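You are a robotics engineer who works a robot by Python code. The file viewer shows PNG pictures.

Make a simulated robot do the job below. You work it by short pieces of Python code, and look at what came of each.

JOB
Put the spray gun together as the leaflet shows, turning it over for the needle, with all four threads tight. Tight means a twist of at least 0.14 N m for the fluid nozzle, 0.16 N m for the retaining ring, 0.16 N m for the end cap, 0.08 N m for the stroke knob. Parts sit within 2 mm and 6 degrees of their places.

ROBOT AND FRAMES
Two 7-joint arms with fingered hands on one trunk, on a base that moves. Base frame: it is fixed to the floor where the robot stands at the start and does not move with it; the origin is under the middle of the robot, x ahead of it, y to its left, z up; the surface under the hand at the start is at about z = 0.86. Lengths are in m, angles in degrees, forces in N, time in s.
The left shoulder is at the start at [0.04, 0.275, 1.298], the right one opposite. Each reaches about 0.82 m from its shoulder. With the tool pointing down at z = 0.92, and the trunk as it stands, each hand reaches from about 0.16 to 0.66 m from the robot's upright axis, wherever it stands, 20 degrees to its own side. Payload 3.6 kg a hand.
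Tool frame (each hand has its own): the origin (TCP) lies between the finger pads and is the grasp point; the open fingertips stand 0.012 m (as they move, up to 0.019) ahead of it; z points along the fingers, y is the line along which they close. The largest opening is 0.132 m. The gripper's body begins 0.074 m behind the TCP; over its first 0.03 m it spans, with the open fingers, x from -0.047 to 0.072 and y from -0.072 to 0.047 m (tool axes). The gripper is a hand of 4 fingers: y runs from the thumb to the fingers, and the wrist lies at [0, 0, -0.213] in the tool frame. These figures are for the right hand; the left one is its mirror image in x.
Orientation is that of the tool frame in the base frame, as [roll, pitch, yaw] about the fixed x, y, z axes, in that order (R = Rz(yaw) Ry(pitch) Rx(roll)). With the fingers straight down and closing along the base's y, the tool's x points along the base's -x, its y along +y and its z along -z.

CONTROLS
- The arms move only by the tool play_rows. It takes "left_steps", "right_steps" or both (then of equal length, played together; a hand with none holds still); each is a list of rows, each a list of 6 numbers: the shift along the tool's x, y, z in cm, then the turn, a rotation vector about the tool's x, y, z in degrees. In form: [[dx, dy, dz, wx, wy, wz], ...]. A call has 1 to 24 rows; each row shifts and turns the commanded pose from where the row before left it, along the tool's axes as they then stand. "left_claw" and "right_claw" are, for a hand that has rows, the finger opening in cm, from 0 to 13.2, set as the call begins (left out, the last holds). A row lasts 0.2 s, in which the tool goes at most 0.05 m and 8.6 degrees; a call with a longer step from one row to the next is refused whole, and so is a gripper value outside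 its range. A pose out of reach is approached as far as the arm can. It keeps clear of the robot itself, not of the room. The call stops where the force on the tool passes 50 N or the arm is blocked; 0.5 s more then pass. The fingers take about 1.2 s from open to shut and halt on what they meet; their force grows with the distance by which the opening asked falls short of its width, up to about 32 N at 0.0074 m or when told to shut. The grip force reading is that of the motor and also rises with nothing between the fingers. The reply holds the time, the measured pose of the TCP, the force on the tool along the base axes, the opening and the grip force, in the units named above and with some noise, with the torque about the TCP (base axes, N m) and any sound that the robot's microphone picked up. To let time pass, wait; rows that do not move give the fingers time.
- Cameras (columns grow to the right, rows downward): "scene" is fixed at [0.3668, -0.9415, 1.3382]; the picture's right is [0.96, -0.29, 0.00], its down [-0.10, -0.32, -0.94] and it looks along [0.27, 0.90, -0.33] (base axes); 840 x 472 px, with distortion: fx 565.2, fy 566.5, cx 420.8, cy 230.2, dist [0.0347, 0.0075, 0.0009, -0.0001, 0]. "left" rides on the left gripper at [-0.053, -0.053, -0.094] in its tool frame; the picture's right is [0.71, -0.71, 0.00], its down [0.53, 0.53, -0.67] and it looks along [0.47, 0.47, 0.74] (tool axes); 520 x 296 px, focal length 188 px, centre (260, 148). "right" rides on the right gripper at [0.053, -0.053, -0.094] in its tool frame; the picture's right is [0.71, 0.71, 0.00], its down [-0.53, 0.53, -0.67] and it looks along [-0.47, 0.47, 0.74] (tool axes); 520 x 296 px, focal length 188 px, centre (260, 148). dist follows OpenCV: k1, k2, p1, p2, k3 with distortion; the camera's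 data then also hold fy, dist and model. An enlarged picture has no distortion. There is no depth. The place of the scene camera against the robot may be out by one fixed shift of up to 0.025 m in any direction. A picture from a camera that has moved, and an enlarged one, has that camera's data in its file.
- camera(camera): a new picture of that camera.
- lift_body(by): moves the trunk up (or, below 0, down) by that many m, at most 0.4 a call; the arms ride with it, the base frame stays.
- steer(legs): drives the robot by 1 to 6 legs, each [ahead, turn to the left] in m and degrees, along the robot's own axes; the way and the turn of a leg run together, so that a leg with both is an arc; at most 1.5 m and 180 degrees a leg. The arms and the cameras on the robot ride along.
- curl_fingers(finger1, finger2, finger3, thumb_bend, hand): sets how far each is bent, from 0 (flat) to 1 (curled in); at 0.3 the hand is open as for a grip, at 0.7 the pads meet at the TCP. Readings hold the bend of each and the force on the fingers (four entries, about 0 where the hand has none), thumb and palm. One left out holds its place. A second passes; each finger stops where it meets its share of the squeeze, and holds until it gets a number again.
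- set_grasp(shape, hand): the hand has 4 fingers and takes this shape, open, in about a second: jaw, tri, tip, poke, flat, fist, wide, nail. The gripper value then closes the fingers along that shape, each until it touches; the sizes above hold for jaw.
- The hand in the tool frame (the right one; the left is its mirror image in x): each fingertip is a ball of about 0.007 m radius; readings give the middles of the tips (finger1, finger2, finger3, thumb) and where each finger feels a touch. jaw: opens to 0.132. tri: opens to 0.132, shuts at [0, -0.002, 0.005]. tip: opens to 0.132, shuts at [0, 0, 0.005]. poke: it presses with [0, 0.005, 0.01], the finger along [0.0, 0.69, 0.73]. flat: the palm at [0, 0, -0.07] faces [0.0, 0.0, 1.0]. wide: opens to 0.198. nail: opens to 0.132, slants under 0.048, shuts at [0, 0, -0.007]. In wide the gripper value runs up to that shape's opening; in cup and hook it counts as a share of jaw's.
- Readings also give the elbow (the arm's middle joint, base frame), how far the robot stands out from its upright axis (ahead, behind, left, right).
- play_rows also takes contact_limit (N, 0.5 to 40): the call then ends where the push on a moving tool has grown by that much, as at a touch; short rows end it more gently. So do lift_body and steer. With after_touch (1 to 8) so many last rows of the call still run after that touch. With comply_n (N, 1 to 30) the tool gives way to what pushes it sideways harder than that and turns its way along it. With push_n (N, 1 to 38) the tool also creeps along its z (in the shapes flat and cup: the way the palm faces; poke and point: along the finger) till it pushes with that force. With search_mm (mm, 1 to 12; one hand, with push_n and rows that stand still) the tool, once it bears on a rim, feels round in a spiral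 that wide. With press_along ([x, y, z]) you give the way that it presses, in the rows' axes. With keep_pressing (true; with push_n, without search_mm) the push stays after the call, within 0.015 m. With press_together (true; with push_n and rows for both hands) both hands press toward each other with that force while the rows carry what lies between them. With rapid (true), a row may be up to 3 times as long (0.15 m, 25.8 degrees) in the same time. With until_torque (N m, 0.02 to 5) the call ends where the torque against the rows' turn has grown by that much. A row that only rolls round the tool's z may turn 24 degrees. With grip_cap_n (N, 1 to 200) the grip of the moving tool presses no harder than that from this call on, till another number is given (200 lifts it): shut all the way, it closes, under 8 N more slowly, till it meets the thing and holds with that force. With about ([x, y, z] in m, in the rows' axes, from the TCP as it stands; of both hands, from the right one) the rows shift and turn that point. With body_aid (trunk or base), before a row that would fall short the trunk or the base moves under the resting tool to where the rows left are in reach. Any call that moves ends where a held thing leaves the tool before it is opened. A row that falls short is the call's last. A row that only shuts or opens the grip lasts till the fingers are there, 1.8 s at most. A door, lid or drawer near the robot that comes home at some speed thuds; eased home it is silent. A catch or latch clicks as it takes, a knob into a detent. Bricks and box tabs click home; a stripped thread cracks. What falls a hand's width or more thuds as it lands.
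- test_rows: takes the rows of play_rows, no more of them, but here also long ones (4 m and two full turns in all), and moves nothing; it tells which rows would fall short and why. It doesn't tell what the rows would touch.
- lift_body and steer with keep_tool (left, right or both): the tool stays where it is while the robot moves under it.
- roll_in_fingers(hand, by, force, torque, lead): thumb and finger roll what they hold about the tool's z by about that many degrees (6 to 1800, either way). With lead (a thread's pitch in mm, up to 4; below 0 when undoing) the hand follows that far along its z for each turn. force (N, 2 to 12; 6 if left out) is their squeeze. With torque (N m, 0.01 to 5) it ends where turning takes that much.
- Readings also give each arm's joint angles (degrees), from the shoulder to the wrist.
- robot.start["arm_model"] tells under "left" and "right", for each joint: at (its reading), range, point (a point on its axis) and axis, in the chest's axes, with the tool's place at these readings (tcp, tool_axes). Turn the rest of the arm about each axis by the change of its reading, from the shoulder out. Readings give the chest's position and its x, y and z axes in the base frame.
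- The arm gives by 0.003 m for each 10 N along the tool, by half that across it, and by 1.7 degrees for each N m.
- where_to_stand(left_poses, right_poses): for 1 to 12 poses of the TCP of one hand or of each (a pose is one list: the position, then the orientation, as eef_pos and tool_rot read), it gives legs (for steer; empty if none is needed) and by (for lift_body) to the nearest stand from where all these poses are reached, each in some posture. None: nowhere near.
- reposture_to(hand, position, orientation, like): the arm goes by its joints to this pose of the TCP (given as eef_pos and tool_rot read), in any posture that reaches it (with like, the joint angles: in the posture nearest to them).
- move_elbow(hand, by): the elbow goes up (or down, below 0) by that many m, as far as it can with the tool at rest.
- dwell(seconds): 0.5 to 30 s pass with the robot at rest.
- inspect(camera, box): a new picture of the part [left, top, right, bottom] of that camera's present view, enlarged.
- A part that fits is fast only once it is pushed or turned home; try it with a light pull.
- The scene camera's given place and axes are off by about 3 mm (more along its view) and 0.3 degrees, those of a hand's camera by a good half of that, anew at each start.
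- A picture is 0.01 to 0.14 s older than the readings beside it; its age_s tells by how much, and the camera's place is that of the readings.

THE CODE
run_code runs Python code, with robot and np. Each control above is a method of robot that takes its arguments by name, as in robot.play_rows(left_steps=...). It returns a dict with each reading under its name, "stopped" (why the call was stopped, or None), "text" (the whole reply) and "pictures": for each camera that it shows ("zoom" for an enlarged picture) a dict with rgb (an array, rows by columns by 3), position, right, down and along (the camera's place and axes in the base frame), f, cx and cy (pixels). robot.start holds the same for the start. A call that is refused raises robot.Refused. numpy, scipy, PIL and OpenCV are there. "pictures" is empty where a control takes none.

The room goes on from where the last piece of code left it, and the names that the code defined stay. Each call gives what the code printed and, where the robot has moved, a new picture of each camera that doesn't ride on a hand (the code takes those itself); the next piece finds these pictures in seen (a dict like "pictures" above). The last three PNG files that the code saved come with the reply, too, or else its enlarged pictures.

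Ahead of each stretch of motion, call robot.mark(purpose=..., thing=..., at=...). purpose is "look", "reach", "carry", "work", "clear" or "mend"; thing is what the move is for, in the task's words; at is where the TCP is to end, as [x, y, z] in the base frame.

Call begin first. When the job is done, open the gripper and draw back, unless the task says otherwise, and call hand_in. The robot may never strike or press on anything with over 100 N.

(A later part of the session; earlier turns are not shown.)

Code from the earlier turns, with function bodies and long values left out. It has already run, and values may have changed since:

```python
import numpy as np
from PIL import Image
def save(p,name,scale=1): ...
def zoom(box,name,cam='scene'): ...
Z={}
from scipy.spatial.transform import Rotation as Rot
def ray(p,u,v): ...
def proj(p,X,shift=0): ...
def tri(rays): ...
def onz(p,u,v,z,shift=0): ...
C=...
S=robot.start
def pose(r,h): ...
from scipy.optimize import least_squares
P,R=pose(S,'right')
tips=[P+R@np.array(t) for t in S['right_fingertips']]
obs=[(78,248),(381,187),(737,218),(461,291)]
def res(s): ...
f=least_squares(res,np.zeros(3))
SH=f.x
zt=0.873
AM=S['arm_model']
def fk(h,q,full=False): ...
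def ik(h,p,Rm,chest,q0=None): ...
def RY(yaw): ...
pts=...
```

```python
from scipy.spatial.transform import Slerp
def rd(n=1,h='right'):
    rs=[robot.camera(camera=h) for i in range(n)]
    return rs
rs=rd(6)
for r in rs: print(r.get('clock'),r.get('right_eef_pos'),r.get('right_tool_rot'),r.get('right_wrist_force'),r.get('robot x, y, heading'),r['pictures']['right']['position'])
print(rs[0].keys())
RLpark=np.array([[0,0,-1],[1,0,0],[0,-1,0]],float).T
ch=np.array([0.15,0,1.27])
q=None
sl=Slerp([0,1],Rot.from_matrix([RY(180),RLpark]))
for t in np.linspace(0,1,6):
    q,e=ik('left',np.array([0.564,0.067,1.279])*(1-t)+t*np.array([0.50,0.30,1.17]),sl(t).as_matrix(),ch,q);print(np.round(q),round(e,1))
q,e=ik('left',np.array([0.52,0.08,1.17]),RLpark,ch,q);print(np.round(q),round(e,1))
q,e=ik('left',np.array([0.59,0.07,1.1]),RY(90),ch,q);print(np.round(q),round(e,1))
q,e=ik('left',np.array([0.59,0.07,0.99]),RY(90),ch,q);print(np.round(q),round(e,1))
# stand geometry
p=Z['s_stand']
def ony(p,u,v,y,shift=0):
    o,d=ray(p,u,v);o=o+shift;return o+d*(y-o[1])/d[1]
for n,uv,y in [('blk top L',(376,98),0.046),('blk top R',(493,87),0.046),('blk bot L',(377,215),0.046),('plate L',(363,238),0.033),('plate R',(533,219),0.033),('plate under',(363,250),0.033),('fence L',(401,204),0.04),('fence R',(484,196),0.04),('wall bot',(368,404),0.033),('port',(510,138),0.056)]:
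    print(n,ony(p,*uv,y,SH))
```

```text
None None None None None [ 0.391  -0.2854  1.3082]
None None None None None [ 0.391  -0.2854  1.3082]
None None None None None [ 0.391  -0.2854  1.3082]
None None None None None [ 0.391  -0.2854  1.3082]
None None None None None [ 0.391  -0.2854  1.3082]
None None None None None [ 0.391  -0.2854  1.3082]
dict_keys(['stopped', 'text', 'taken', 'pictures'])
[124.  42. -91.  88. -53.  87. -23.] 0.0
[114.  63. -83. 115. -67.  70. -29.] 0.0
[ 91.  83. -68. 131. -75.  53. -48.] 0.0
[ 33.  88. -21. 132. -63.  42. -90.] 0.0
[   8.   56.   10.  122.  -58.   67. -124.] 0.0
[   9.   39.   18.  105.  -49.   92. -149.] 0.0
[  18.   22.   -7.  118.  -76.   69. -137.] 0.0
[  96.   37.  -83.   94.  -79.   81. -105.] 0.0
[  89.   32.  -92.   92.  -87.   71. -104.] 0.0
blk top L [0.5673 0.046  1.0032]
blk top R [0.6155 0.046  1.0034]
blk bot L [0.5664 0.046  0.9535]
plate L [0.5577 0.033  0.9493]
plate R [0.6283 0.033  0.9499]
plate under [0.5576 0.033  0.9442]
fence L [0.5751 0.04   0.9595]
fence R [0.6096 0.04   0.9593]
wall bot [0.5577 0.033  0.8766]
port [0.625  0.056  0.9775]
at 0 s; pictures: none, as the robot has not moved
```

```python
LAST={}
def upd(r,show=True,hs=('right',)):
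    if r.get('right_eef_pos') is not None: LAST.clear();LAST.update(r)
    if show:
        print('t',r.get('clock'),'stopped:',r.get('stopped'))
        for h in hs:
            print(' ',h,r[h+'_eef_pos'],r[h+'_tool_rot'],'F',r[h+'_wrist_force'],'T',r[h+'_wrist_torque'],'w',r[h+'_gripper_width'],'g',r[h+'_grasp_force'],'ff',r[h+'_finger forces'])
        ex=[l for l in r['text'].split('\n') if not any(l.startswith(k) for k in ('left_','right_','clock','trunk travel','robot x','stands out','chest'))]
        if ex: print('  |',' / '.join(ex))
    return r
robot.mark(purpose='reach',thing='gasket (white washer)',at=[0.589,-0.368,0.877])
r=upd(robot.steer(legs=[[0.15,0]]),hs=('left','right'));print(r['text'])
r=upd(robot.set_grasp(shape='nail',hand='right'));print(r['text'])
Z['l1']=zoom([200,0,320,68],'a.png','left')
p=robot.camera(camera='right')['pictures']['right'];save(p,'b.png',2);Z['r1full']=p
Z['s_h']=zoom([300,40,520,164],'c.png')
```

```text
t 2.0 stopped: None
  left [0.5615, 0.0683, 1.2792] [-180.0, -0.1, 179.9] F [0.2, 0.4, 0.4] T [0.0, -0.04, 0.0] w 0.1317 g 0.0 ff [0.1, 0.1, 0.1, 0.1, 0.0, 0.0]
  right [0.5912, -0.2314, 1.2148] [-180.0, -0.1, 180.0] F [0.0, 0.6, -0.5] T [-0.03, -0.03, -0.03] w 0.1321 g 0.0 ff [0.0, 0.0, 0.0, 0.0, 0.0, 0.0]
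clock: 2.0
left_eef_pos: [0.5615, 0.0683, 1.2792]
left_tool_rot: [-180.0, -0.1, 179.9]
left_wrist_force: [0.2, 0.4, 0.4]
left_wrist_torque: [0.0, -0.04, 0.0]
left_gripper_width: 0.1317
left_grasp_force: 0.0
left_shape: jaw
left_bend: [0.3, 0.3, 0.3, 0.3]
left_finger forces: [0.1, 0.1, 0.1, 0.1, 0.0, 0.0]
left_fingertips: [[-0.0734, 0.0004, 0.0053], [-0.0004, 0.0727, 0.0047], [0.0732, 0.0002, 0.0054], [-0.0004, -0.074, 0.0049]]
left_joint angles: [104.3, 37.7, -61.7, 89.1, -70.8, 105.8, -11.9]
left_elbow: [0.4811, 0.329, 1.4083]
right_eef_pos: [0.5912, -0.2314, 1.2148]
right_tool_rot: [-180.0, -0.1, 180.0]
right_wrist_force: [0.0, 0.6, -0.5]
right_wrist_torque: [-0.03, -0.03, -0.03]
right_gripper_width: 0.1321
right_grasp_force: 0.0
right_shape: jaw
right_bend: [0.3, 0.3, 0.3, 0.3]
right_finger forces: [0.0, 0.0, 0.0, 0.0, 0.0, 0.0]
right_fingertips: [[0.0721, 0.0006, 0.0043], [0.0, 0.0725, 0.0046], [-0.0719, 0.0, 0.0045], [-0.0003, -0.0722, 0.0055]]
right_joint angles: [77.8, 54.2, -43.4, 100.8, 96.0, -114.8, -26.3]
right_elbow: [0.451, -0.4505, 1.3055]
trunk travel left (down, up): [-0.55, 0.126]
robot x, y, heading: [0.1536, 0.0019, 0.0]
stands out: [0.522, 0.252, 0.396, 0.527]
chest position: [0.1508, 0.0005, 1.272]
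chest axes: [[1.0, -0.0001, -0.0043], [0.0001, 1.0, 0.0], [0.0043, 0.0, 1.0]]
t 2.9 stopped: None
  right [0.5915, -0.2322, 1.2137] [-180.0, -0.1, 180.0] F [-0.1, -0.4, 0.5] T [0.01, 0.01, -0.02] w 0.1322 g 0.0 ff [0.0, 0.0, 0.1, 0.0, 0.1, 0.0]
clock: 2.9
left_eef_pos: [0.5634, 0.0676, 1.2789]
left_tool_rot: [-180.0, -0.2, 179.9]
left_wrist_force: [-0.4, 0.7, -1.1]
left_wrist_torque: [0.01, 0.02, 0.0]
left_gripper_width: 0.1317
left_grasp_force: 0.1
left_shape: jaw
left_bend: [0.3, 0.3, 0.3, 0.3]
left_finger forces: [0.1, 0.0, 0.0, 0.0, 0.0, 0.0]
left_fingertips: [[-0.0734, 0.0004, 0.0053], [-0.0004, 0.0727, 0.0047], [0.0732, 0.0002, 0.0054], [-0.0004, -0.074, 0.0049]]
left_joint angles: [104.3, 37.7, -61.7, 89.1, -70.8, 105.8, -11.9]
left_elbow: [0.4811, 0.329, 1.4083]
right_eef_pos: [0.5915, -0.2322, 1.2137]
right_tool_rot: [-180.0, -0.1, 180.0]
right_wrist_force: [-0.1, -0.4, 0.5]
right_wrist_torque: [0.01, 0.01, -0.02]
right_gripper_width: 0.1322
right_grasp_force: 0.0
right_shape: nail
right_bend: [0.05, 0.3, 0.05, 0.27]
right_finger forces: [0.0, 0.0, 0.1, 0.0, 0.1, 0.0]
right_fingertips: [[0.0956, -0.0004, -0.0093], [0.0, 0.0725, 0.0046], [-0.0963, -0.0002, -0.0093], [-0.0003, -0.0722, 0.0055]]
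right_joint angles: [77.8, 54.2, -43.5, 100.8, 96.0, -114.8, -26.3]
right_elbow: [0.451, -0.4505, 1.3055]
trunk travel left (down, up): [-0.55, 0.126]
robot x, y, heading: [0.1533, 0.0019, 0.0]
stands out: [0.548, 0.252, 0.396, 0.527]
chest position: [0.1513, 0.0005, 1.272]
chest axes: [[1.0, -0.0001, -0.005], [0.0001, 1.0, 0.0], [0.005, 0.0, 1.0]]
at 3 s; pictures: scene, a.png, b.png, c.png
```

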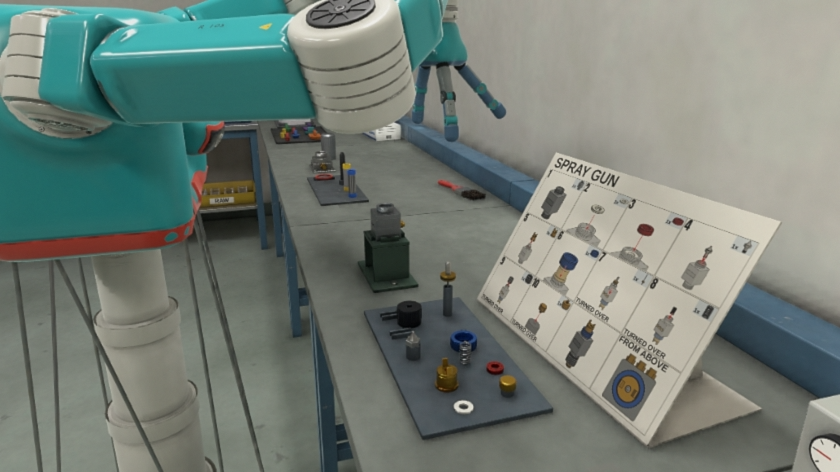

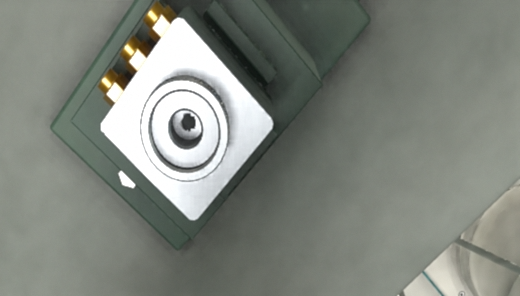

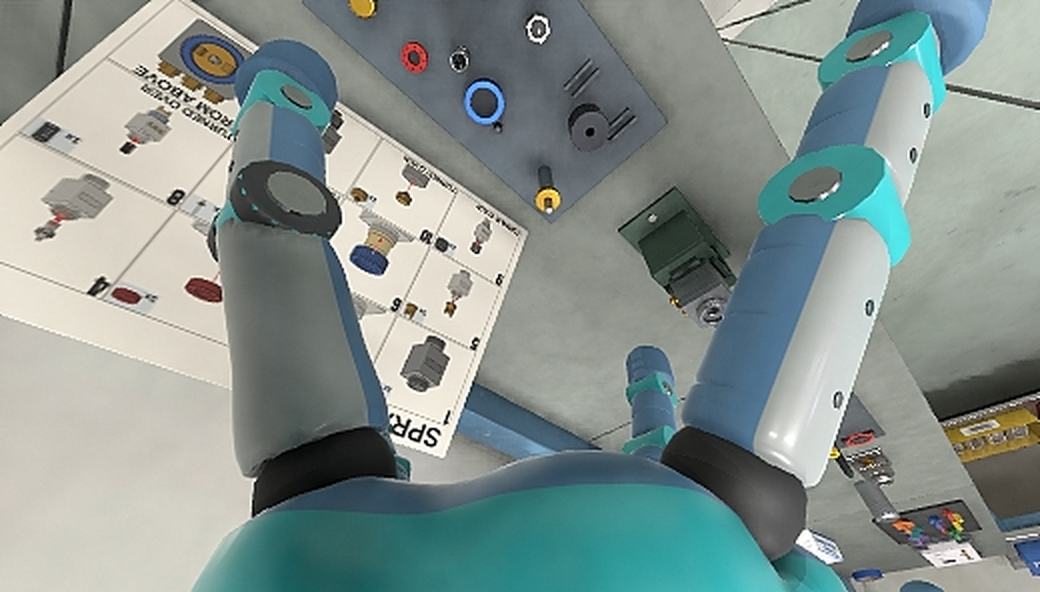

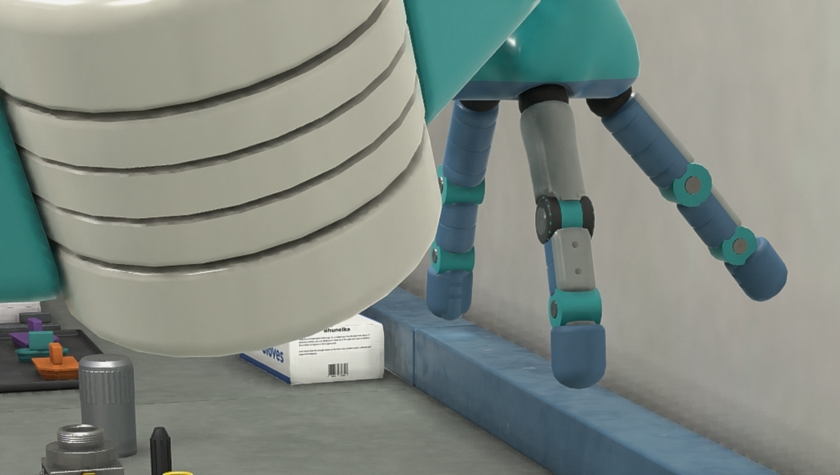

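```python
Z['l2']=zoom([200,2,286,51],'a.png','left');save(Z['l2'],'a.png',2)
Z['r2a']=zoom([170,0,280,70],'b.png','right');save(Z['r2a'],'b.png',2)
Z['r2b']=zoom([255,45,375,170],'c.png','right');save(Z['r2b'],'c.png',2)
for k in ('l1','l2','r2a','r2b','r1full'): print(k,{a:b for a,b in Z[k].items() if a!='rgb'})
```

```text
l1 {'position': array([0.6175, 0.0138, 1.3727]), 'right': array([-0.7071, -0.7071,  0.0021]), 'down': array([-0.5244,  0.5265,  0.6692]), 'along': array([-0.4742,  0.4721, -0.743 ]), 'f': 813.7, 'cx': 260.0, 'cy': 641.3, 'age_s': 0.044}
l2 {'position': array([0.6175, 0.0138, 1.3727]), 'right': array([-0.7071, -0.7071,  0.0021]), 'down': array([-0.5244,  0.5265,  0.6692]), 'along': array([-0.4742,  0.4721, -0.743 ]), 'f': 1134.3, 'cx': 362.7, 'cy': 882.0, 'age_s': 0.044}
r2a {'position': array([ 0.5397, -0.2858,  1.3078]), 'right': array([-0.7061,  0.7081,  0.0011]), 'down': array([0.528 , 0.5254, 0.6673]), 'along': array([ 0.4719,  0.4717, -0.7448]), 'f': 794.0, 'cx': 408.0, 'cy': 625.8, 'age_s': 0.031}
r2b {'position': array([ 0.5397, -0.2858,  1.3078]), 'right': array([-0.7061,  0.7081,  0.0011]), 'down': array([0.528 , 0.5254, 0.6673]), 'along': array([ 0.4719,  0.4717, -0.7448]), 'f': 444.7, 'cx': 129.8, 'cy': 243.9, 'age_s': 0.031}
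r1full {'position': array([ 0.5397, -0.2858,  1.3078]), 'right': array([-0.7061,  0.7081,  0.0011]), 'down': array([0.528 , 0.5254, 0.6673]), 'along': array([ 0.4719,  0.4717, -0.7448]), 'f': 187.8, 'cx': 260.0, 'cy': 148.0, 'age_s': 0.031}
at 3 s; pictures: a.png, b.png, c.png
```

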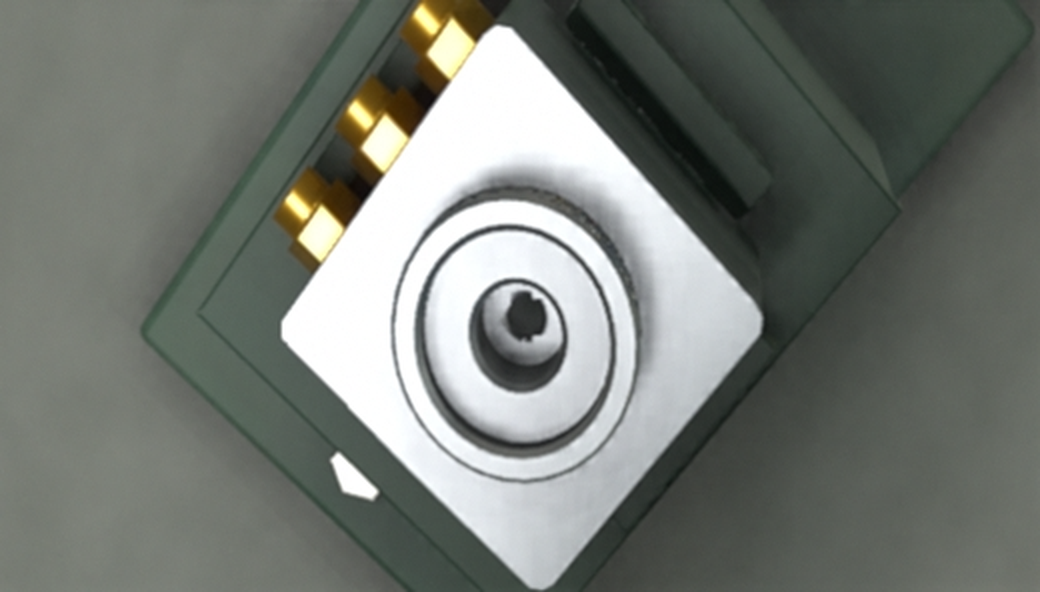

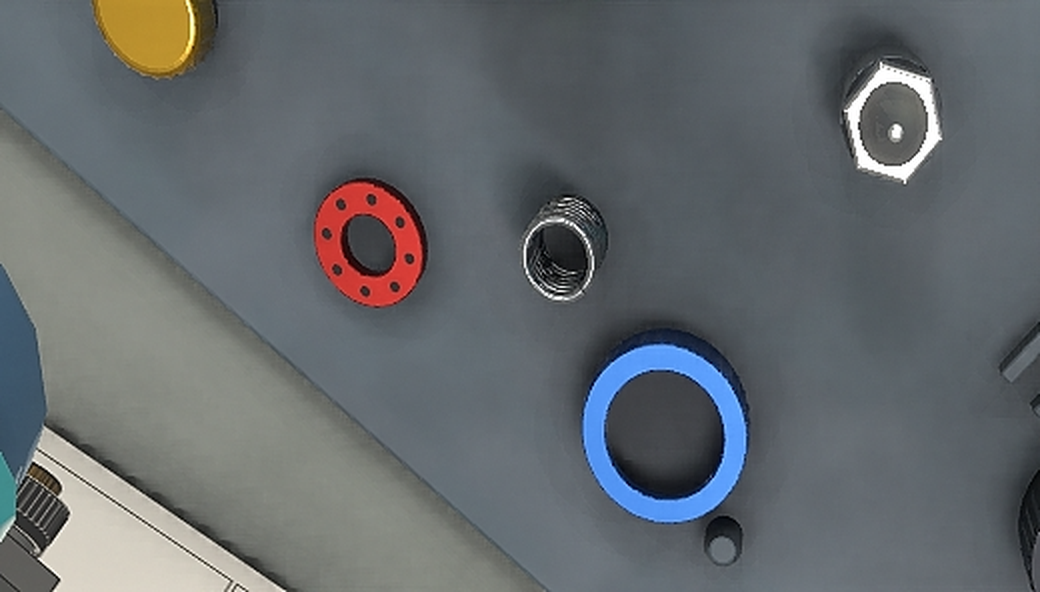

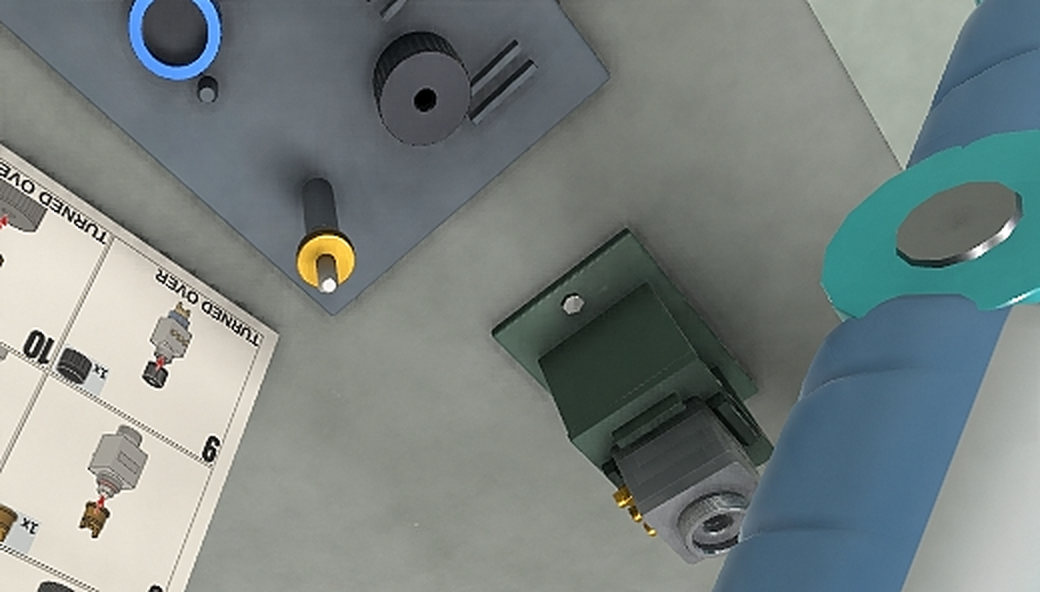

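```python
CMD={'right':[np.array([0.5913,-0.2318,1.2143]),RY(180)],'left':[np.array([0.5625,0.068,1.279]),RY(180)]}
def curve(pts,rad=0.05,n=400):
    pts=[np.array(p,float) for p in pts];out=[pts[0]]
    for i in range(1,len(pts)-1):
        a,b,c=pts[i-1],pts[i],pts[i+1];la,lc=np.linalg.norm(b-a),np.linalg.norm(c-b)
        r=rad[i-1] if hasattr(rad,'__len__') else rad
        ra=min(r,la*(0.5 if i>1 else 1.0));rc=min(r,lc*(0.5 if i<len(pts)-2 else 1.0))
        p0=b+(a-b)/max(la,1e-9)*ra;p2=b+(c-b)/max(lc,1e-9)*rc
        for t in np.linspace(0,1,20): out.append((1-t)**2*p0+2*t*(1-t)*b+t*t*p2)
    out.append(pts[-1]);out=np.array(out)
    s=np.r_[0,np.cumsum(np.linalg.norm(np.diff(out,axis=0),axis=1))]
    L=s[-1]
    if L<1e-9: return (lambda u:out[0]),0.
    return (lambda u:np.array([np.interp(u*L,s,out[:,k]) for k in range(3)])),L
def ease(n,k=None):
    if n<3: return np.arange(1,n+1)/n
    k=k or max(1.5,min(3.5,n/3.))
    i=np.arange(n)+0.5;v=np.minimum(1,np.minimum(i+0.2,n-i+0.2)/k);return np.cumsum(v)/v.sum()
def plan(h,pts,Rm=None,n=None,rad=0.05,step=0.042,rstep=7.5,rspan=(0,1)):
    p0,R0=CMD[h];Rm=R0 if Rm is None else Rm
    if np.ndim(pts)==1: pts=[pts]
    f,L=curve([p0]+list(pts),rad);rv=Rot.from_matrix(R0.T@Rm).as_rotvec();A=np.degrees(np.linalg.norm(rv))
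    def rfrac(u): return np.clip((u-rspan[0])/(rspan[1]-rspan[0]),0,1)
    if n is None:
        for n in range(1,60):
            u=np.r_[0,ease(n)]
            if np.diff(u).max()*L<=step and np.diff(rfrac(u)).max()*A<=rstep: break
    return [(f(u),R0@Rot.from_rotvec(rv*rfrac(u)).as_matrix()) for u in ease(n)]
def torows(h,poses):
    p,Rr=CMD[h];rows=[]
    for q,Q in poses:
        rows.append([float(x) for x in np.r_[Rr.T@(q-p)*100,np.degrees(Rot.from_matrix(Rr.T@Q).as_rotvec())]]);p,Rr=q,Q
    return rows
def play(right=None,left=None,test=False,**kw):
    a={}
    if right is not None: a['right_steps']=torows('right',right)
    if left is not None: a['left_steps']=torows('left',left)
    if test:
        print(robot.test_rows(**a)['text']);return
    r=robot.play_rows(**a,**kw)
    hs=[h for h,v in (('right',right),('left',left)) if v is not None]
    for h,v in (('right',right),('left',left)):
        if v is None: continue
        if r['stopped'] or 'push_n' in kw or 'comply_n' in kw: CMD[h]=list(pose(r,h))
        else: CMD[h]=[v[-1][0].copy(),v[-1][1].copy()]
    upd(r,hs=hs)
    for h in hs: print('  cmd',h,CMD[h][0],'meas-cmd mm',np.round((np.array(r[h+'_eef_pos'])-CMD[h][0])*1000,1),'q',r[h+'_joint angles'])
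    return r
def still(h,n=1): return [(CMD[h][0].copy(),CMD[h][1].copy()) for i in range(n)]
pr_=plan('right',[[0.589,-0.368,1.0],[0.589,-0.368,0.925]],RY(90),rad=0.1,rspan=(0,0.85))
pl_=plan('left',[0.50,0.30,1.17],RLpark)
n=max(len(pr_),len(pl_));print(len(pr_),len(pl_))
pr_=plan('right',[[0.589,-0.368,1.0],[0.589,-0.368,0.925]],RY(90),rad=0.1,rspan=(0,0.85),n=n);pl_=plan('left',[0.50,0.30,1.17],RLpark,n=n)
play(right=pr_,left=pl_,test=True)
```

```text
18 20
every row is in reach
left fingertips at the last pose, as now bent (base frame): [[0.5, 0.295, 1.244], [0.573, 0.295, 1.172], [0.5, 0.295, 1.098], [0.427, 0.295, 1.171]]
right fingertips at the last pose, as now bent (base frame): [[0.589, -0.272, 0.936], [0.661, -0.368, 0.922], [0.589, -0.464, 0.936], [0.516, -0.368, 0.922]]
at 3 s; pictures: scene
```

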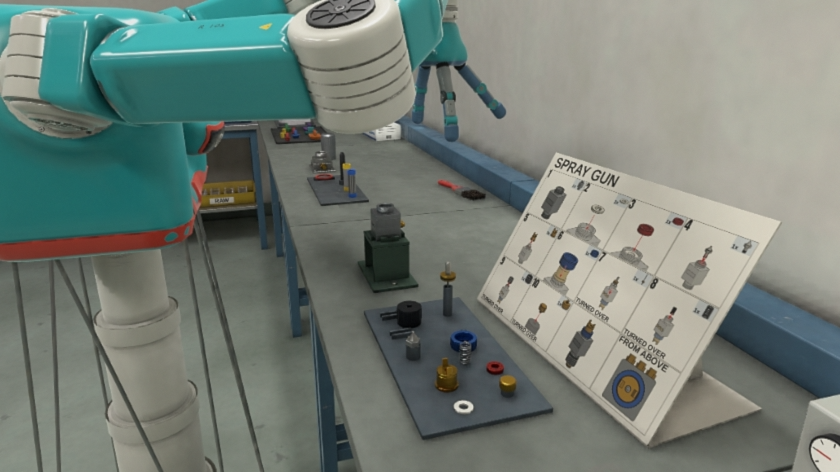

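```python
R130=RY(130)
pr_=plan('right',[[0.589,-0.368,1.0],[0.589,-0.368,0.915]],R130,rad=0.1,rspan=(0,0.8),n=20);pl_=plan('left',[0.50,0.30,1.17],RLpark,n=20)
r=play(right=pr_,left=pl_,right_claw=3.6)
print(r['right_fingertips'],r['right_bend'])
def zat(X,name=None,cam='scene',k=6,scale=1,w=None):
    # enlarged picture centred on base point X
    if cam=='scene':
        d=np.array(X)-np.array(Z['s_all']['position'])-SH;p=Z['s_all'];z=d@p['along'];x,y=d@p['right']/z,d@p['down']/z;r2=x*x+y*y;s=1+0.0347*r2+0.0075*r2*r2
        u,v=420.8+565.2*x*s,230.2+566.5*y*s;W,H=840,472
    else:
        p=robot.camera(camera=cam)['pictures'][cam];u,v=proj(p,X);W,H=520,296
    w_,h_=W/k,H/k;u=np.clip(u,w_/2,W-w_/2);v=np.clip(v,h_/2,H-h_/2)
    p=robot.inspect(camera=cam,box=[float(u-w_/2),float(v-h_/2),float(u+w_/2),float(v+h_/2)])['pictures']['zoom']
    p=dict(p);p['cam']=cam
    if cam=='scene': p['position']=np.array(p['position'])+SH
    if name: save(p,name,scale)
    return p
Z['w_r']=zat([0.589,-0.368,0.885],'a.png','right',k=3,scale=2)
Z['w_s']=zat([0.589,-0.368,0.895],'b.png')
p=robot.camera(camera='left')['pictures']['left'];save(p,'c.png',2)
```

```text
t 8.0 stopped: None
  right [0.5892, -0.3676, 0.916] [-179.7, 0.0, 129.9] F [0.5, 0.7, 0.3] T [0.0, 0.0, -0.02] w 0.036 g 0.2 ff [0.1, 0.0, 0.0, 0.0, 0.0, 0.1]
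  left [0.4997, 0.3003, 1.1711] [96.0, 89.9, 6.1] F [0.3, -0.8, -0.4] T [0.0, -0.02, -0.01] w 0.1317 g 0.2 ff [0.0, 0.0, 0.0, 0.1, 0.0, 0.0]
  | left joints allow a turn about the tool's z of: [30.0, -360.0] / right joints allow a turn about the tool's z of: [170.0, -170.0]
  cmd right [ 0.589 -0.368  0.915] meas-cmd mm [0.2 0.4 1. ] q [48.8, 65.8, -63.8, 97.4, 76.3, -75.4, 1.4]
  cmd left [0.5  0.3  1.17] meas-cmd mm [-0.3  0.3  1.1] q [4.6, 55.0, 6.2, 104.9, -35.7, 79.9, -162.3]
[[0.0914, 0.0008, -0.0059], [0.0003, 0.0237, -0.0069], [-0.0923, 0.0004, -0.0063], [-0.0012, -0.0242, -0.007]] [0.09, 0.64, 0.09, 0.52]
at 8 s; pictures: scene, a.png, b.png, c.png
```

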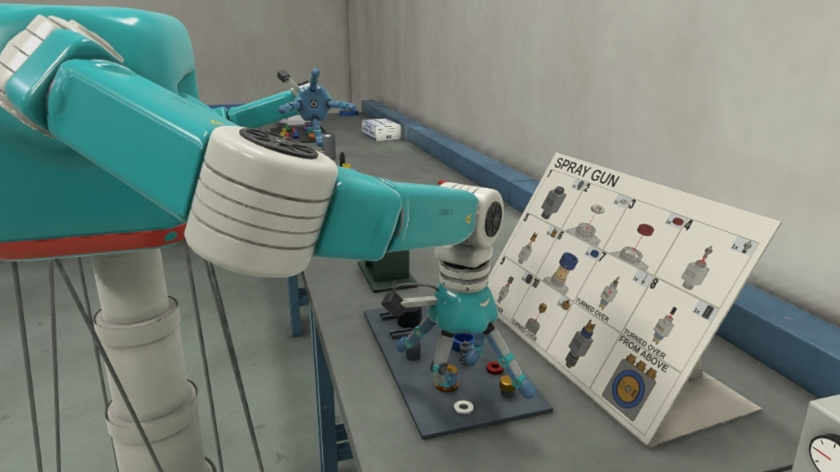

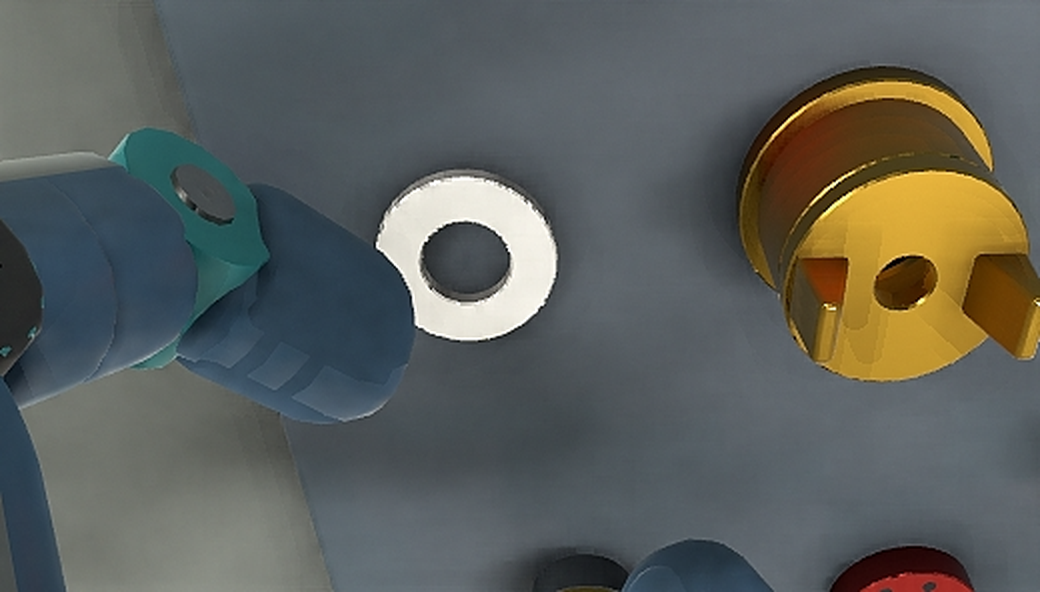

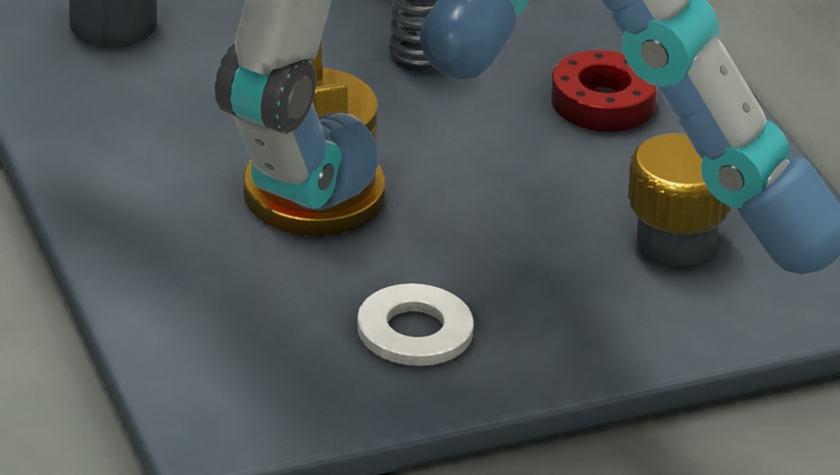

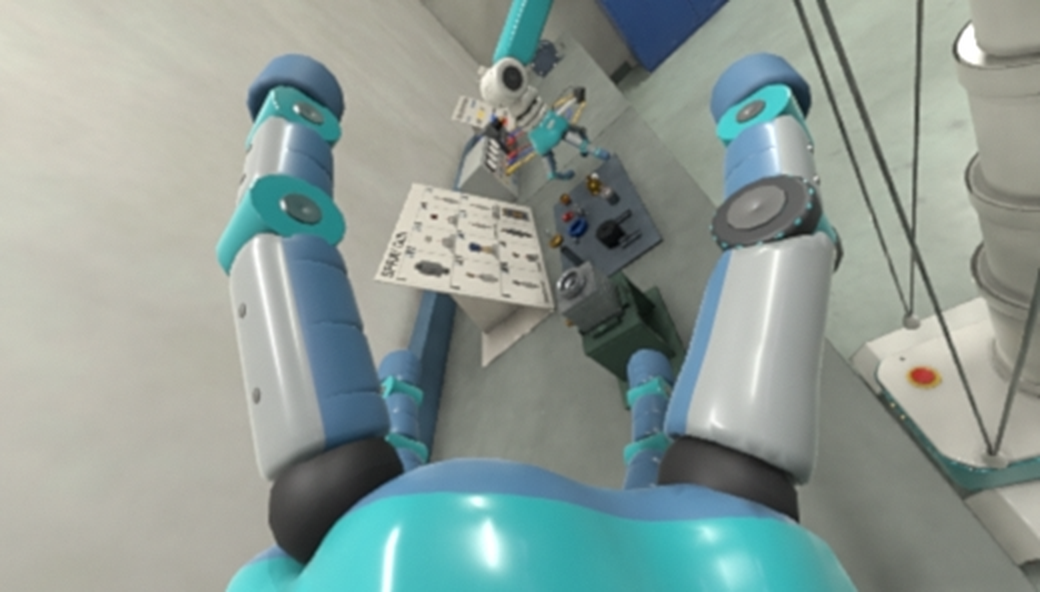

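```python
import cv2
from scipy.ndimage import map_coordinates, gaussian_filter
def circ(c,r,ang,ax=None):
    a=np.radians(np.asarray(ang,float));P=np.stack([r*np.cos(a),r*np.sin(a),0*a],-1)
    if ax is not None:
        ax=np.array(ax,float);ax/=np.linalg.norm(ax);v=np.cross([0,0,1],ax);s=np.linalg.norm(v)
        if s>1e-9: P=P@Rot.from_rotvec(v/s*np.arctan2(s,ax[2])).as_matrix().T
    return np.array(c)+P
def edges(p,c,r,ang,w=6,sign=0,ax=None,sig=1.0,ch=None):
    im=np.asarray(p['rgb'],float)
    if ch is not None: im=(im@np.array(ch,float))[...,None]
    im=gaussian_filter(im,(sig,sig,0))
    uv=proj(p,circ(c,r,ang,ax));uv2=proj(p,circ(c,r,np.array(ang)+0.5,ax));uo=proj(p,circ(c,r*1.02,ang,ax))
    t=uv2-uv;t/=np.linalg.norm(t,axis=1)[:,None];nn=np.stack([t[:,1],-t[:,0]],1);nn*=np.sign(((uo-uv)*nn).sum(1))[:,None]
    s=np.arange(-w,w+.01,0.25);out=[]
    for a,q,n_ in zip(ang,uv,nn):
        if not(2<q[0]<im.shape[1]-2 and 2<q[1]<im.shape[0]-2): continue
        xy=q+s[:,None]*n_-0.5
        v=np.stack([map_coordinates(im[...,k],[xy[:,1],xy[:,0]],order=1,mode='nearest') for k in range(im.shape[2])],1)
        g=np.gradient(v,axis=0)*4
        g=np.linalg.norm(g,axis=1) if sign==0 else sign*g.sum(1)
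        g=gaussian_filter(g,1.5);i=np.argmax(g)
        if 0<i<len(s)-1 and g[i]>1.0: out.append(q+s[i]*n_)
    return np.array(out)
def cres(p,pts,c,r,ax=None):
    # pixel distance of points from the projected circle
    uv=proj(p,circ(c,r,np.arange(0,360,1.0),ax));d=pts[:,None]-uv[None];i=np.argmin((d**2).sum(2),1)
    t=uv[(i+1)%360]-uv[i-1];t/=np.linalg.norm(t,axis=1)[:,None];e=pts-uv[i];return e[:,0]*t[:,1]-e[:,1]*t[:,0]
def fitc(p,c,rs,free='xyr',w=(8,4,3),ax=None,**kw):
    # rs: list of (radius, dz, angles, sign)
    c=np.array(c,float);rr=np.array([x[0] for x in rs],float);A=np.array([0,0,1.] if ax is None else ax)
    for w_ in w:
        E=[edges(p,c+A*x[1],r_,x[2],w_,x[3],ax,**kw) for x,r_ in zip(rs,rr)]
        def un(v):
            cc=c.copy();k=0
            for j,nm in enumerate('xyz'):
                if nm in free: cc[j]+=v[k]/1000;k+=1
            return cc,(rr+v[k:]/1000 if 'r' in free else rr)
        def f(v):
            cc,r2=un(v);return np.concatenate([cres(p,e,cc+A*x[1],r_,ax) for e,x,r_ in zip(E,rs,r2) if len(e)])
        nv=sum(k in free for k in 'xyz')+(len(rs) if 'r' in free else 0)
        s=least_squares(f,np.zeros(nv),loss='cauchy',f_scale=0.7,diff_step=None,x_scale=1.0);c,rr=un(s.x)
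    p['_fit']=(c,rr,E,rs,ax)
    print('fit',np.round(c*1000,2),'r',np.round(rr*1000,2),'med px',round(float(np.median(abs(s.fun))),2),'n',len(s.fun))
    return c,rr
def show(p,name,cs=(),pts=(),scale=2,fit=True):
    im=cv2.resize(np.ascontiguousarray(p['rgb']).astype(np.uint8),None,fx=scale,fy=scale,interpolation=cv2.INTER_CUBIC)
    cs=list(cs)
    if fit and '_fit' in p:
        c,rr,E,rs,ax=p['_fit'];A=np.array([0,0,1.] if ax is None else ax)
        for x,r_,e in zip(rs,rr,E):
            cs.append((c+A*x[1],r_,ax))
            for q in e: cv2.circle(im,tuple(int(round(v*scale-.5)) for v in q),1,(255,0,255),-1)
    for c in cs:
        uv=proj(p,circ(c[0],c[1],np.arange(0,360,4.),c[2] if len(c)>2 else None))*scale-.5
        for q in uv: cv2.circle(im,tuple(int(round(v)) for v in q),0,(0,255,0),-1)
        cv2.polylines(im,[np.round(uv*16).astype(np.int32)],True,(0,255,0),1,cv2.LINE_AA,4) if len(c)>3 else None
    for X in pts:
        q=proj(p,X)*scale-.5;cv2.drawMarker(im,tuple(int(round(v)) for v in q),(255,255,0),cv2.MARKER_CROSS,12,1)
    Image.fromarray(im).save(name)
ALL=np.arange(0,360,5.)
def arc(a,b,s=4.): return np.arange(a,b,s)
X,e=tri([ray(Z['w_r'],467/2,256/2),ray(Z['w_s'],415,318)]);print(X,e)
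c1,_=fitc(Z['w_r'],X,[(0.012,0,ALL,-1),(0.006,0,ALL,0)])
c2,_=fitc(Z['w_s'],X,[(0.012,0,arc(-10,170),-1),(0.006,0,ALL,0)])
P,R=pose(LAST,'right');T=[P+R@np.array(t) for t in LAST['right_fingertips']]
show(Z['w_r'],'a.png',pts=T);show(Z['w_s'],'b.png',pts=T,scale=1.5)
print(R.T@(Z['w_r']['position']-P), R.T@Z['w_r']['along'],R.T@Z['w_r']['right'])
```

```text
[ 0.5857 -0.3745  0.8803] [np.float64(0.000248782601397371), np.float64(0.00024878260139745383)]
fit [ 586.38 -374.76  880.3 ] r [11.6  5.8] med px 0.24 n 134
fit [ 585.84 -374.81  880.3 ] r [12.17  5.97] med px 0.01 n 117
[ 0.0516 -0.0527 -0.0939] [-0.4711  0.4732  0.7444] [ 0.7077  0.7065 -0.0012]
at 8 s; pictures: a.png, b.png
```

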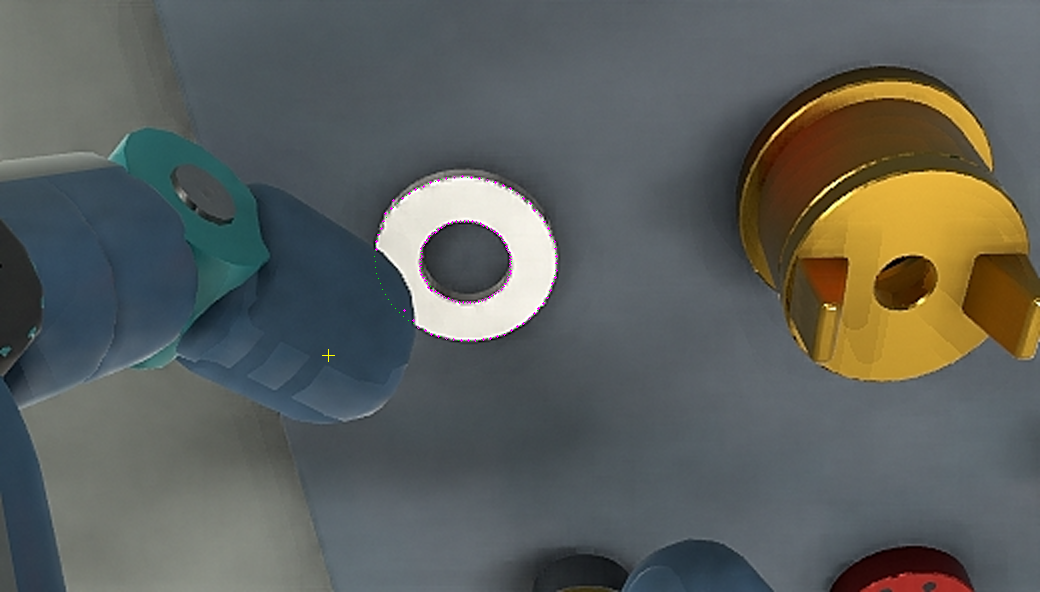

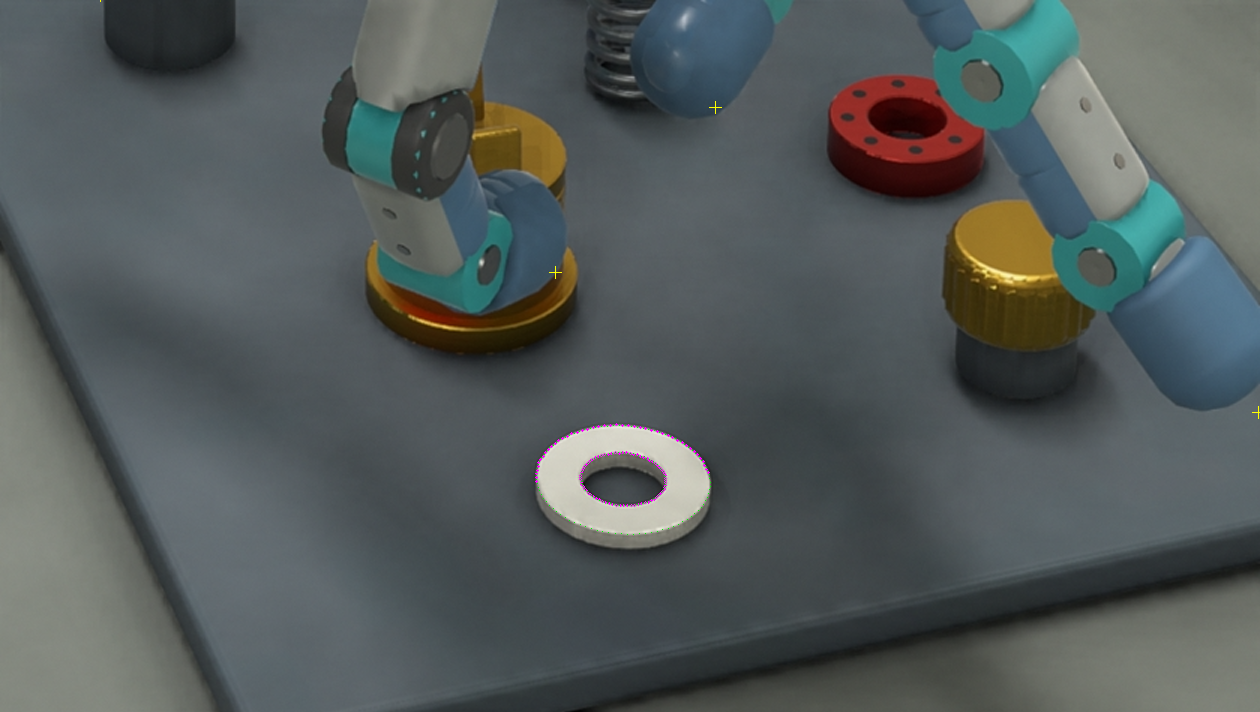

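```python
def raw(p):
    q={k:(np.array(v,float) if k in('position','right','down','along') else v) for k,v in p.items()}
    if p.get('cam')=='scene': q['position']=q['position']-SH
    return q
# views: name -> (picture, camera, stop id)
V={}
for k in ('s_tray1','s_tray2','s_body','s_lh2','s_stand','s_needle'): V[k]=(raw(Z[k]),'scene',None)
V['w_s']=(raw(Z['w_s']),'scene',None)
for k in ('r_tray1','r_tray2','r_body'): V[k]=(raw(Z[k]),'right','r0')
for k in ('r2a','r2b'): V[k]=(raw(Z[k]),'right','r1')
V['w_r']=(raw(Z['w_r']),'right','r2');V['l2']=(raw(Z['l2']),'left','l1')
OBS=[]
for k,c in C.items():
    for n,u,v in c: OBS.append((k,n,u,v,1.5))
for k,n,u,v in [('red','r2a',369,245),('spring','r2a',558,259),('nozzle','r2a',896,132),('ring','r2a',665,433),('peg','r2a',722,549),('endcap','r2b',425,100),('needle','r2b',329,285),('corner','r2b',333,315),('body','l2',514,339),('cap','w_r',906,282)]: OBS.append((k,n,u/2,v/2,1.0))
OBS.append(('washer','w_r',*proj(Z['w_r'],c1),0.5));OBS.append(('washer','w_s',*proj(Z['w_s'],c2),0.7))
FIX=[(X,'s_lh2',uv[0],uv[1],6) for X,uv in zip(tips,obs)]+[(T[1],'w_s',690/1.5,62/1.5,6),(T[3],'w_s',525/1.5,222/1.5,8),(T[2],'w_s',1222/1.5,355/1.5,8)]
def adj(p,t,w):
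    # t,w in the camera's own axes
    A=np.stack([p['right'],p['down'],p['along']],1);B=A@Rot.from_rotvec(w).as_matrix()
    q=dict(p);q['position']=p['position']+A@t;q['right'],q['down'],q['along']=B.T;return q
def bundle(verbose=True):
    names=sorted({o[0] for o in OBS});stops=sorted({v[2] for v in V.values() if v[2]});cams=['scene','right','left']
    X0={k:tri([ray(V[o[1]][0],o[2],o[3]) for o in OBS if o[0]==k])[0] for k in names}
    def un(x):
        cm={c:x[6*i:6*i+6] for i,c in enumerate(cams)};k=18
        st={s:x[k+6*i:k+6*i+6] for i,s in enumerate(stops)};k+=6*len(stops)
        return cm,st,{n:X0[n]+x[k+3*i:k+3*i+3]/1000 for i,n in enumerate(names)}
    def f(x):
        cm,st,X=un(x);VV={}
        for n,(p,c,s) in V.items():
            d=cm[c]+(st[s] if s else 0);VV[n]=adj(p,d[:3]/1000,np.radians(d[3:]))
        o=[(proj(VV[n],X[k])-[u,v])/sg for k,n,u,v,sg in OBS]+[(proj(VV[n],P_)-[u,v])/sg for P_,n,u,v,sg in FIX]
        o+=[cm['scene']/[15,15,15,.3,.3,.3],cm['right']/[1.3,1.3,1.8,.17,.17,.17],cm['left']/[1.3,1.3,1.8,.17,.17,.17]]+[st[s]/[.7,.7,.7,.08,.08,.08] for s in stops]
        return np.concatenate(o)
    s=least_squares(f,np.zeros(18+6*len(stops)+3*len(names)),loss='soft_l1')
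    cm,st,X=un(s.x);sd=np.sqrt(np.diag(np.linalg.inv(s.jac.T@s.jac)))
    if verbose:
        for i,c in enumerate(cams): print(c,np.round(cm[c],2),'+-',np.round(sd[6*i:6*i+6],2))
        for n in names: print(n,np.round(X[n]*1000,1))
        print('big',[(OBS[i//2][:2],round(v,1)) for i,v in enumerate(s.fun[:2*len(OBS)]) if abs(v)>2],np.round(s.fun[2*len(OBS):2*len(OBS)+2*len(FIX)],1))
    return cm,st,X
CM,ST,PX=bundle()
def cal(p,cam):
    q=adj(p,CM[cam][:3]/1000,np.radians(CM[cam][3:]));return q
pw=cal(V['w_r'][0],'right');ps=cal(V['w_s'][0],'scene')
fitc(pw,PX['washer'],[(0.012,0,ALL,-1),(0.006,0,ALL,0)]);fitc(ps,PX['washer'],[(0.012,0,arc(-10,170),-1),(0.006,0,ALL,0)])
show(pw,'a.png',pts=T);show(ps,'b.png',pts=T,scale=1.5)
```

```text
scene [-1.9   8.75 -7.45 -0.17 -0.13 -0.04] +- [2.49 3.46 2.19 0.26 0.18 0.14]
right [ 0.05 -0.81 -0.17 -0.06  0.08  0.04] +- [1.01 1.06 1.21 0.15 0.15 0.13]
left [ 0.01 -0.5  -0.59  0.07 -0.    0.  ] +- [1.24 1.3  1.79 0.17 0.17 0.17]
body [ 593.8   77.5 1009.2]
cap [ 584.7 -322.8  893.6]
corner [695.7 -68.4 866.9]
endcap [ 582.3 -137.4  899.4]
needle [ 651.4 -130.2  966.8]
nozzle [ 559.9 -240.5  911.6]
peg [ 654.1 -203.7  879.7]
red [ 663.4 -307.5  875.5]
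ring [ 642.5 -233.5  886.7]
spring [ 629.6 -275.1  897.9]
washer [ 589.9 -375.5  871.3]
big [] [ 1.  -0.4 -0.2 -0.6 -1.5 -0.2 -0.2  0.6 -0.2  0.3  0.4  0.3 -0.5  0.6]
fit [ 590.51 -375.3   871.31] r [12.38  6.2 ] med px 0.23 n 134
fit [ 589.8  -375.54  871.31] r [12.45  6.12] med px 0.02 n 117
at 8 s; pictures: a.png, b.png
```

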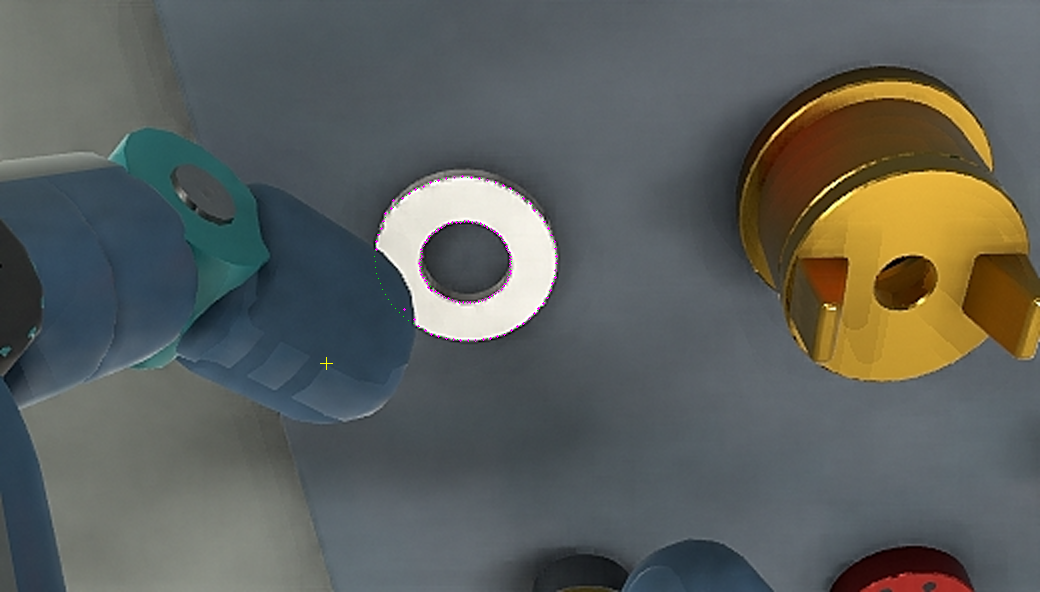

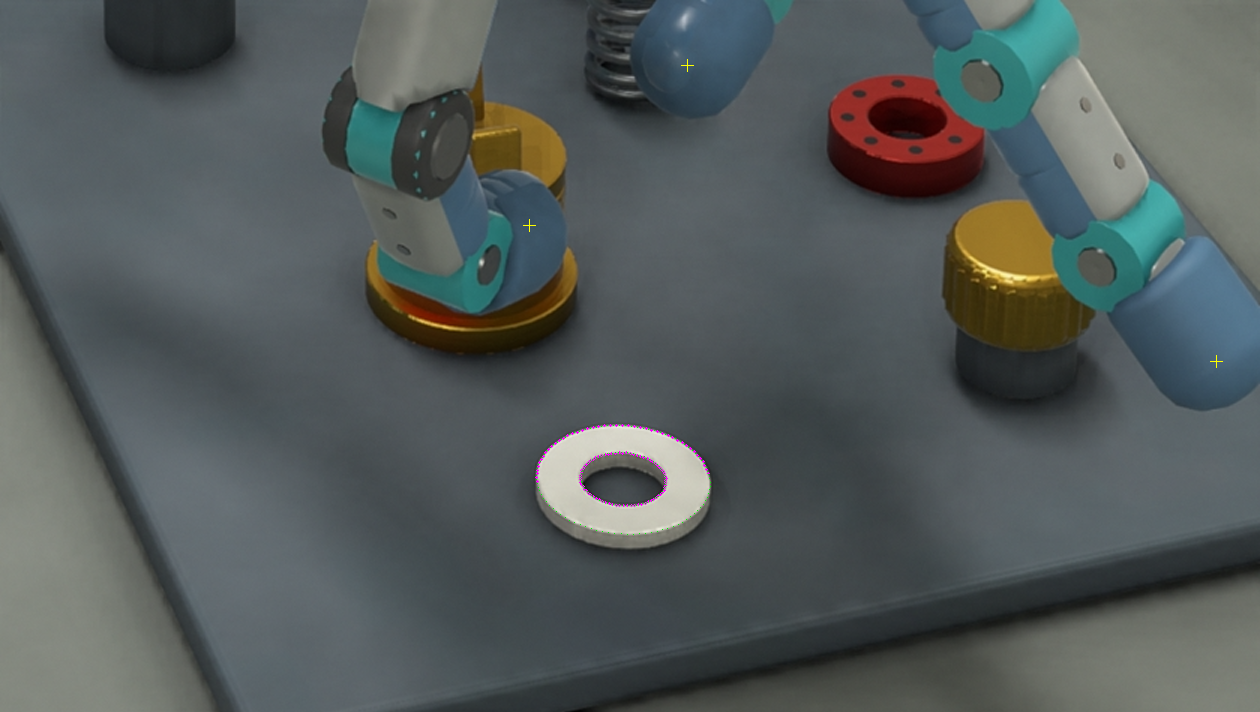

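```python
SC0=cal(raw(dict(Z['w_s'])),'scene')
def zat(X,name=None,cam='scene',k=6,scale=1):
    if cam=='scene':
        p=V['w_s'][0];p=cal(p,'scene');d=np.array(X)-p['position'];z=d@p['along'];x,y=d@p['right']/z,d@p['down']/z;r2=x*x+y*y;s=1+0.0347*r2+0.0075*r2*r2
        u,v=420.8+565.2*x*s,230.2+566.5*y*s;W,H=840,472
    else:
        p=robot.camera(camera=cam)['pictures'][cam];u,v=proj(p,X);W,H=520,296
    w_,h_=W/k,H/k;u=np.clip(u,w_/2,W-w_/2);v=np.clip(v,h_/2,H-h_/2)
    p0=robot.inspect(camera=cam,box=[float(u-w_/2),float(v-h_/2),float(u+w_/2),float(v+h_/2)])['pictures']['zoom']
    p0={k:(np.array(v,float) if k in('position','right','down','along') else v) for k,v in p0.items()}
    p=cal(p0,cam);p['raw']=p0
    if name: save(p,name,scale)
    return p
W=np.array([0.5900,-0.3754])
r=play(right=plan('right',[[*W,0.895],[*W,0.874]],rad=0.015,step=0.012))
r=play(right=still('right',4),push_n=3)
print(r['right_fingertips'])
a=zat([*W,0.872],'a.png','right',k=4,scale=2);b=zat([*W,0.875],'b.png')
```

```text
t 9.5 stopped: None
  right [0.5896, -0.3746, 0.8752] [-179.7, 0.0, 129.9] F [0.4, 0.8, -0.8] T [0.03, -0.01, 0.0] w 0.036 g 0.1 ff [0.1, 0.0, 0.1, 0.0, 0.0, 0.0]
  | right joints allow a turn about the tool's z of: [180.0, -170.0]
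  cmd right [ 0.59   -0.3754  0.874 ] meas-cmd mm [-0.4  0.8  1.2] q [45.8, 62.9, -65.1, 92.4, 73.6, -71.4, -1.1]
t 10.5 stopped: None
  right [0.5901, -0.375, 0.8724] [-179.7, 0.0, 129.9] F [-0.6, -0.5, 0.3] T [0.0, 0.0, 0.0] w 0.036 g 0.0 ff [0.0, 0.1, 0.0, 0.1, 0.1, 0.0]
  | right joints allow a turn about the tool's z of: [180.0, -170.0]
  cmd right [ 0.5901 -0.375   0.8724] meas-cmd mm [0. 0. 0.] q [45.6, 62.4, -65.3, 91.9, 73.3, -71.1, -1.2]
[[0.0914, 0.0008, -0.0059], [0.0003, 0.0237, -0.0069], [-0.0923, 0.0004, -0.0063], [-0.0012, -0.0242, -0.007]]
at 11 s; pictures: scene, a.png, b.png
```

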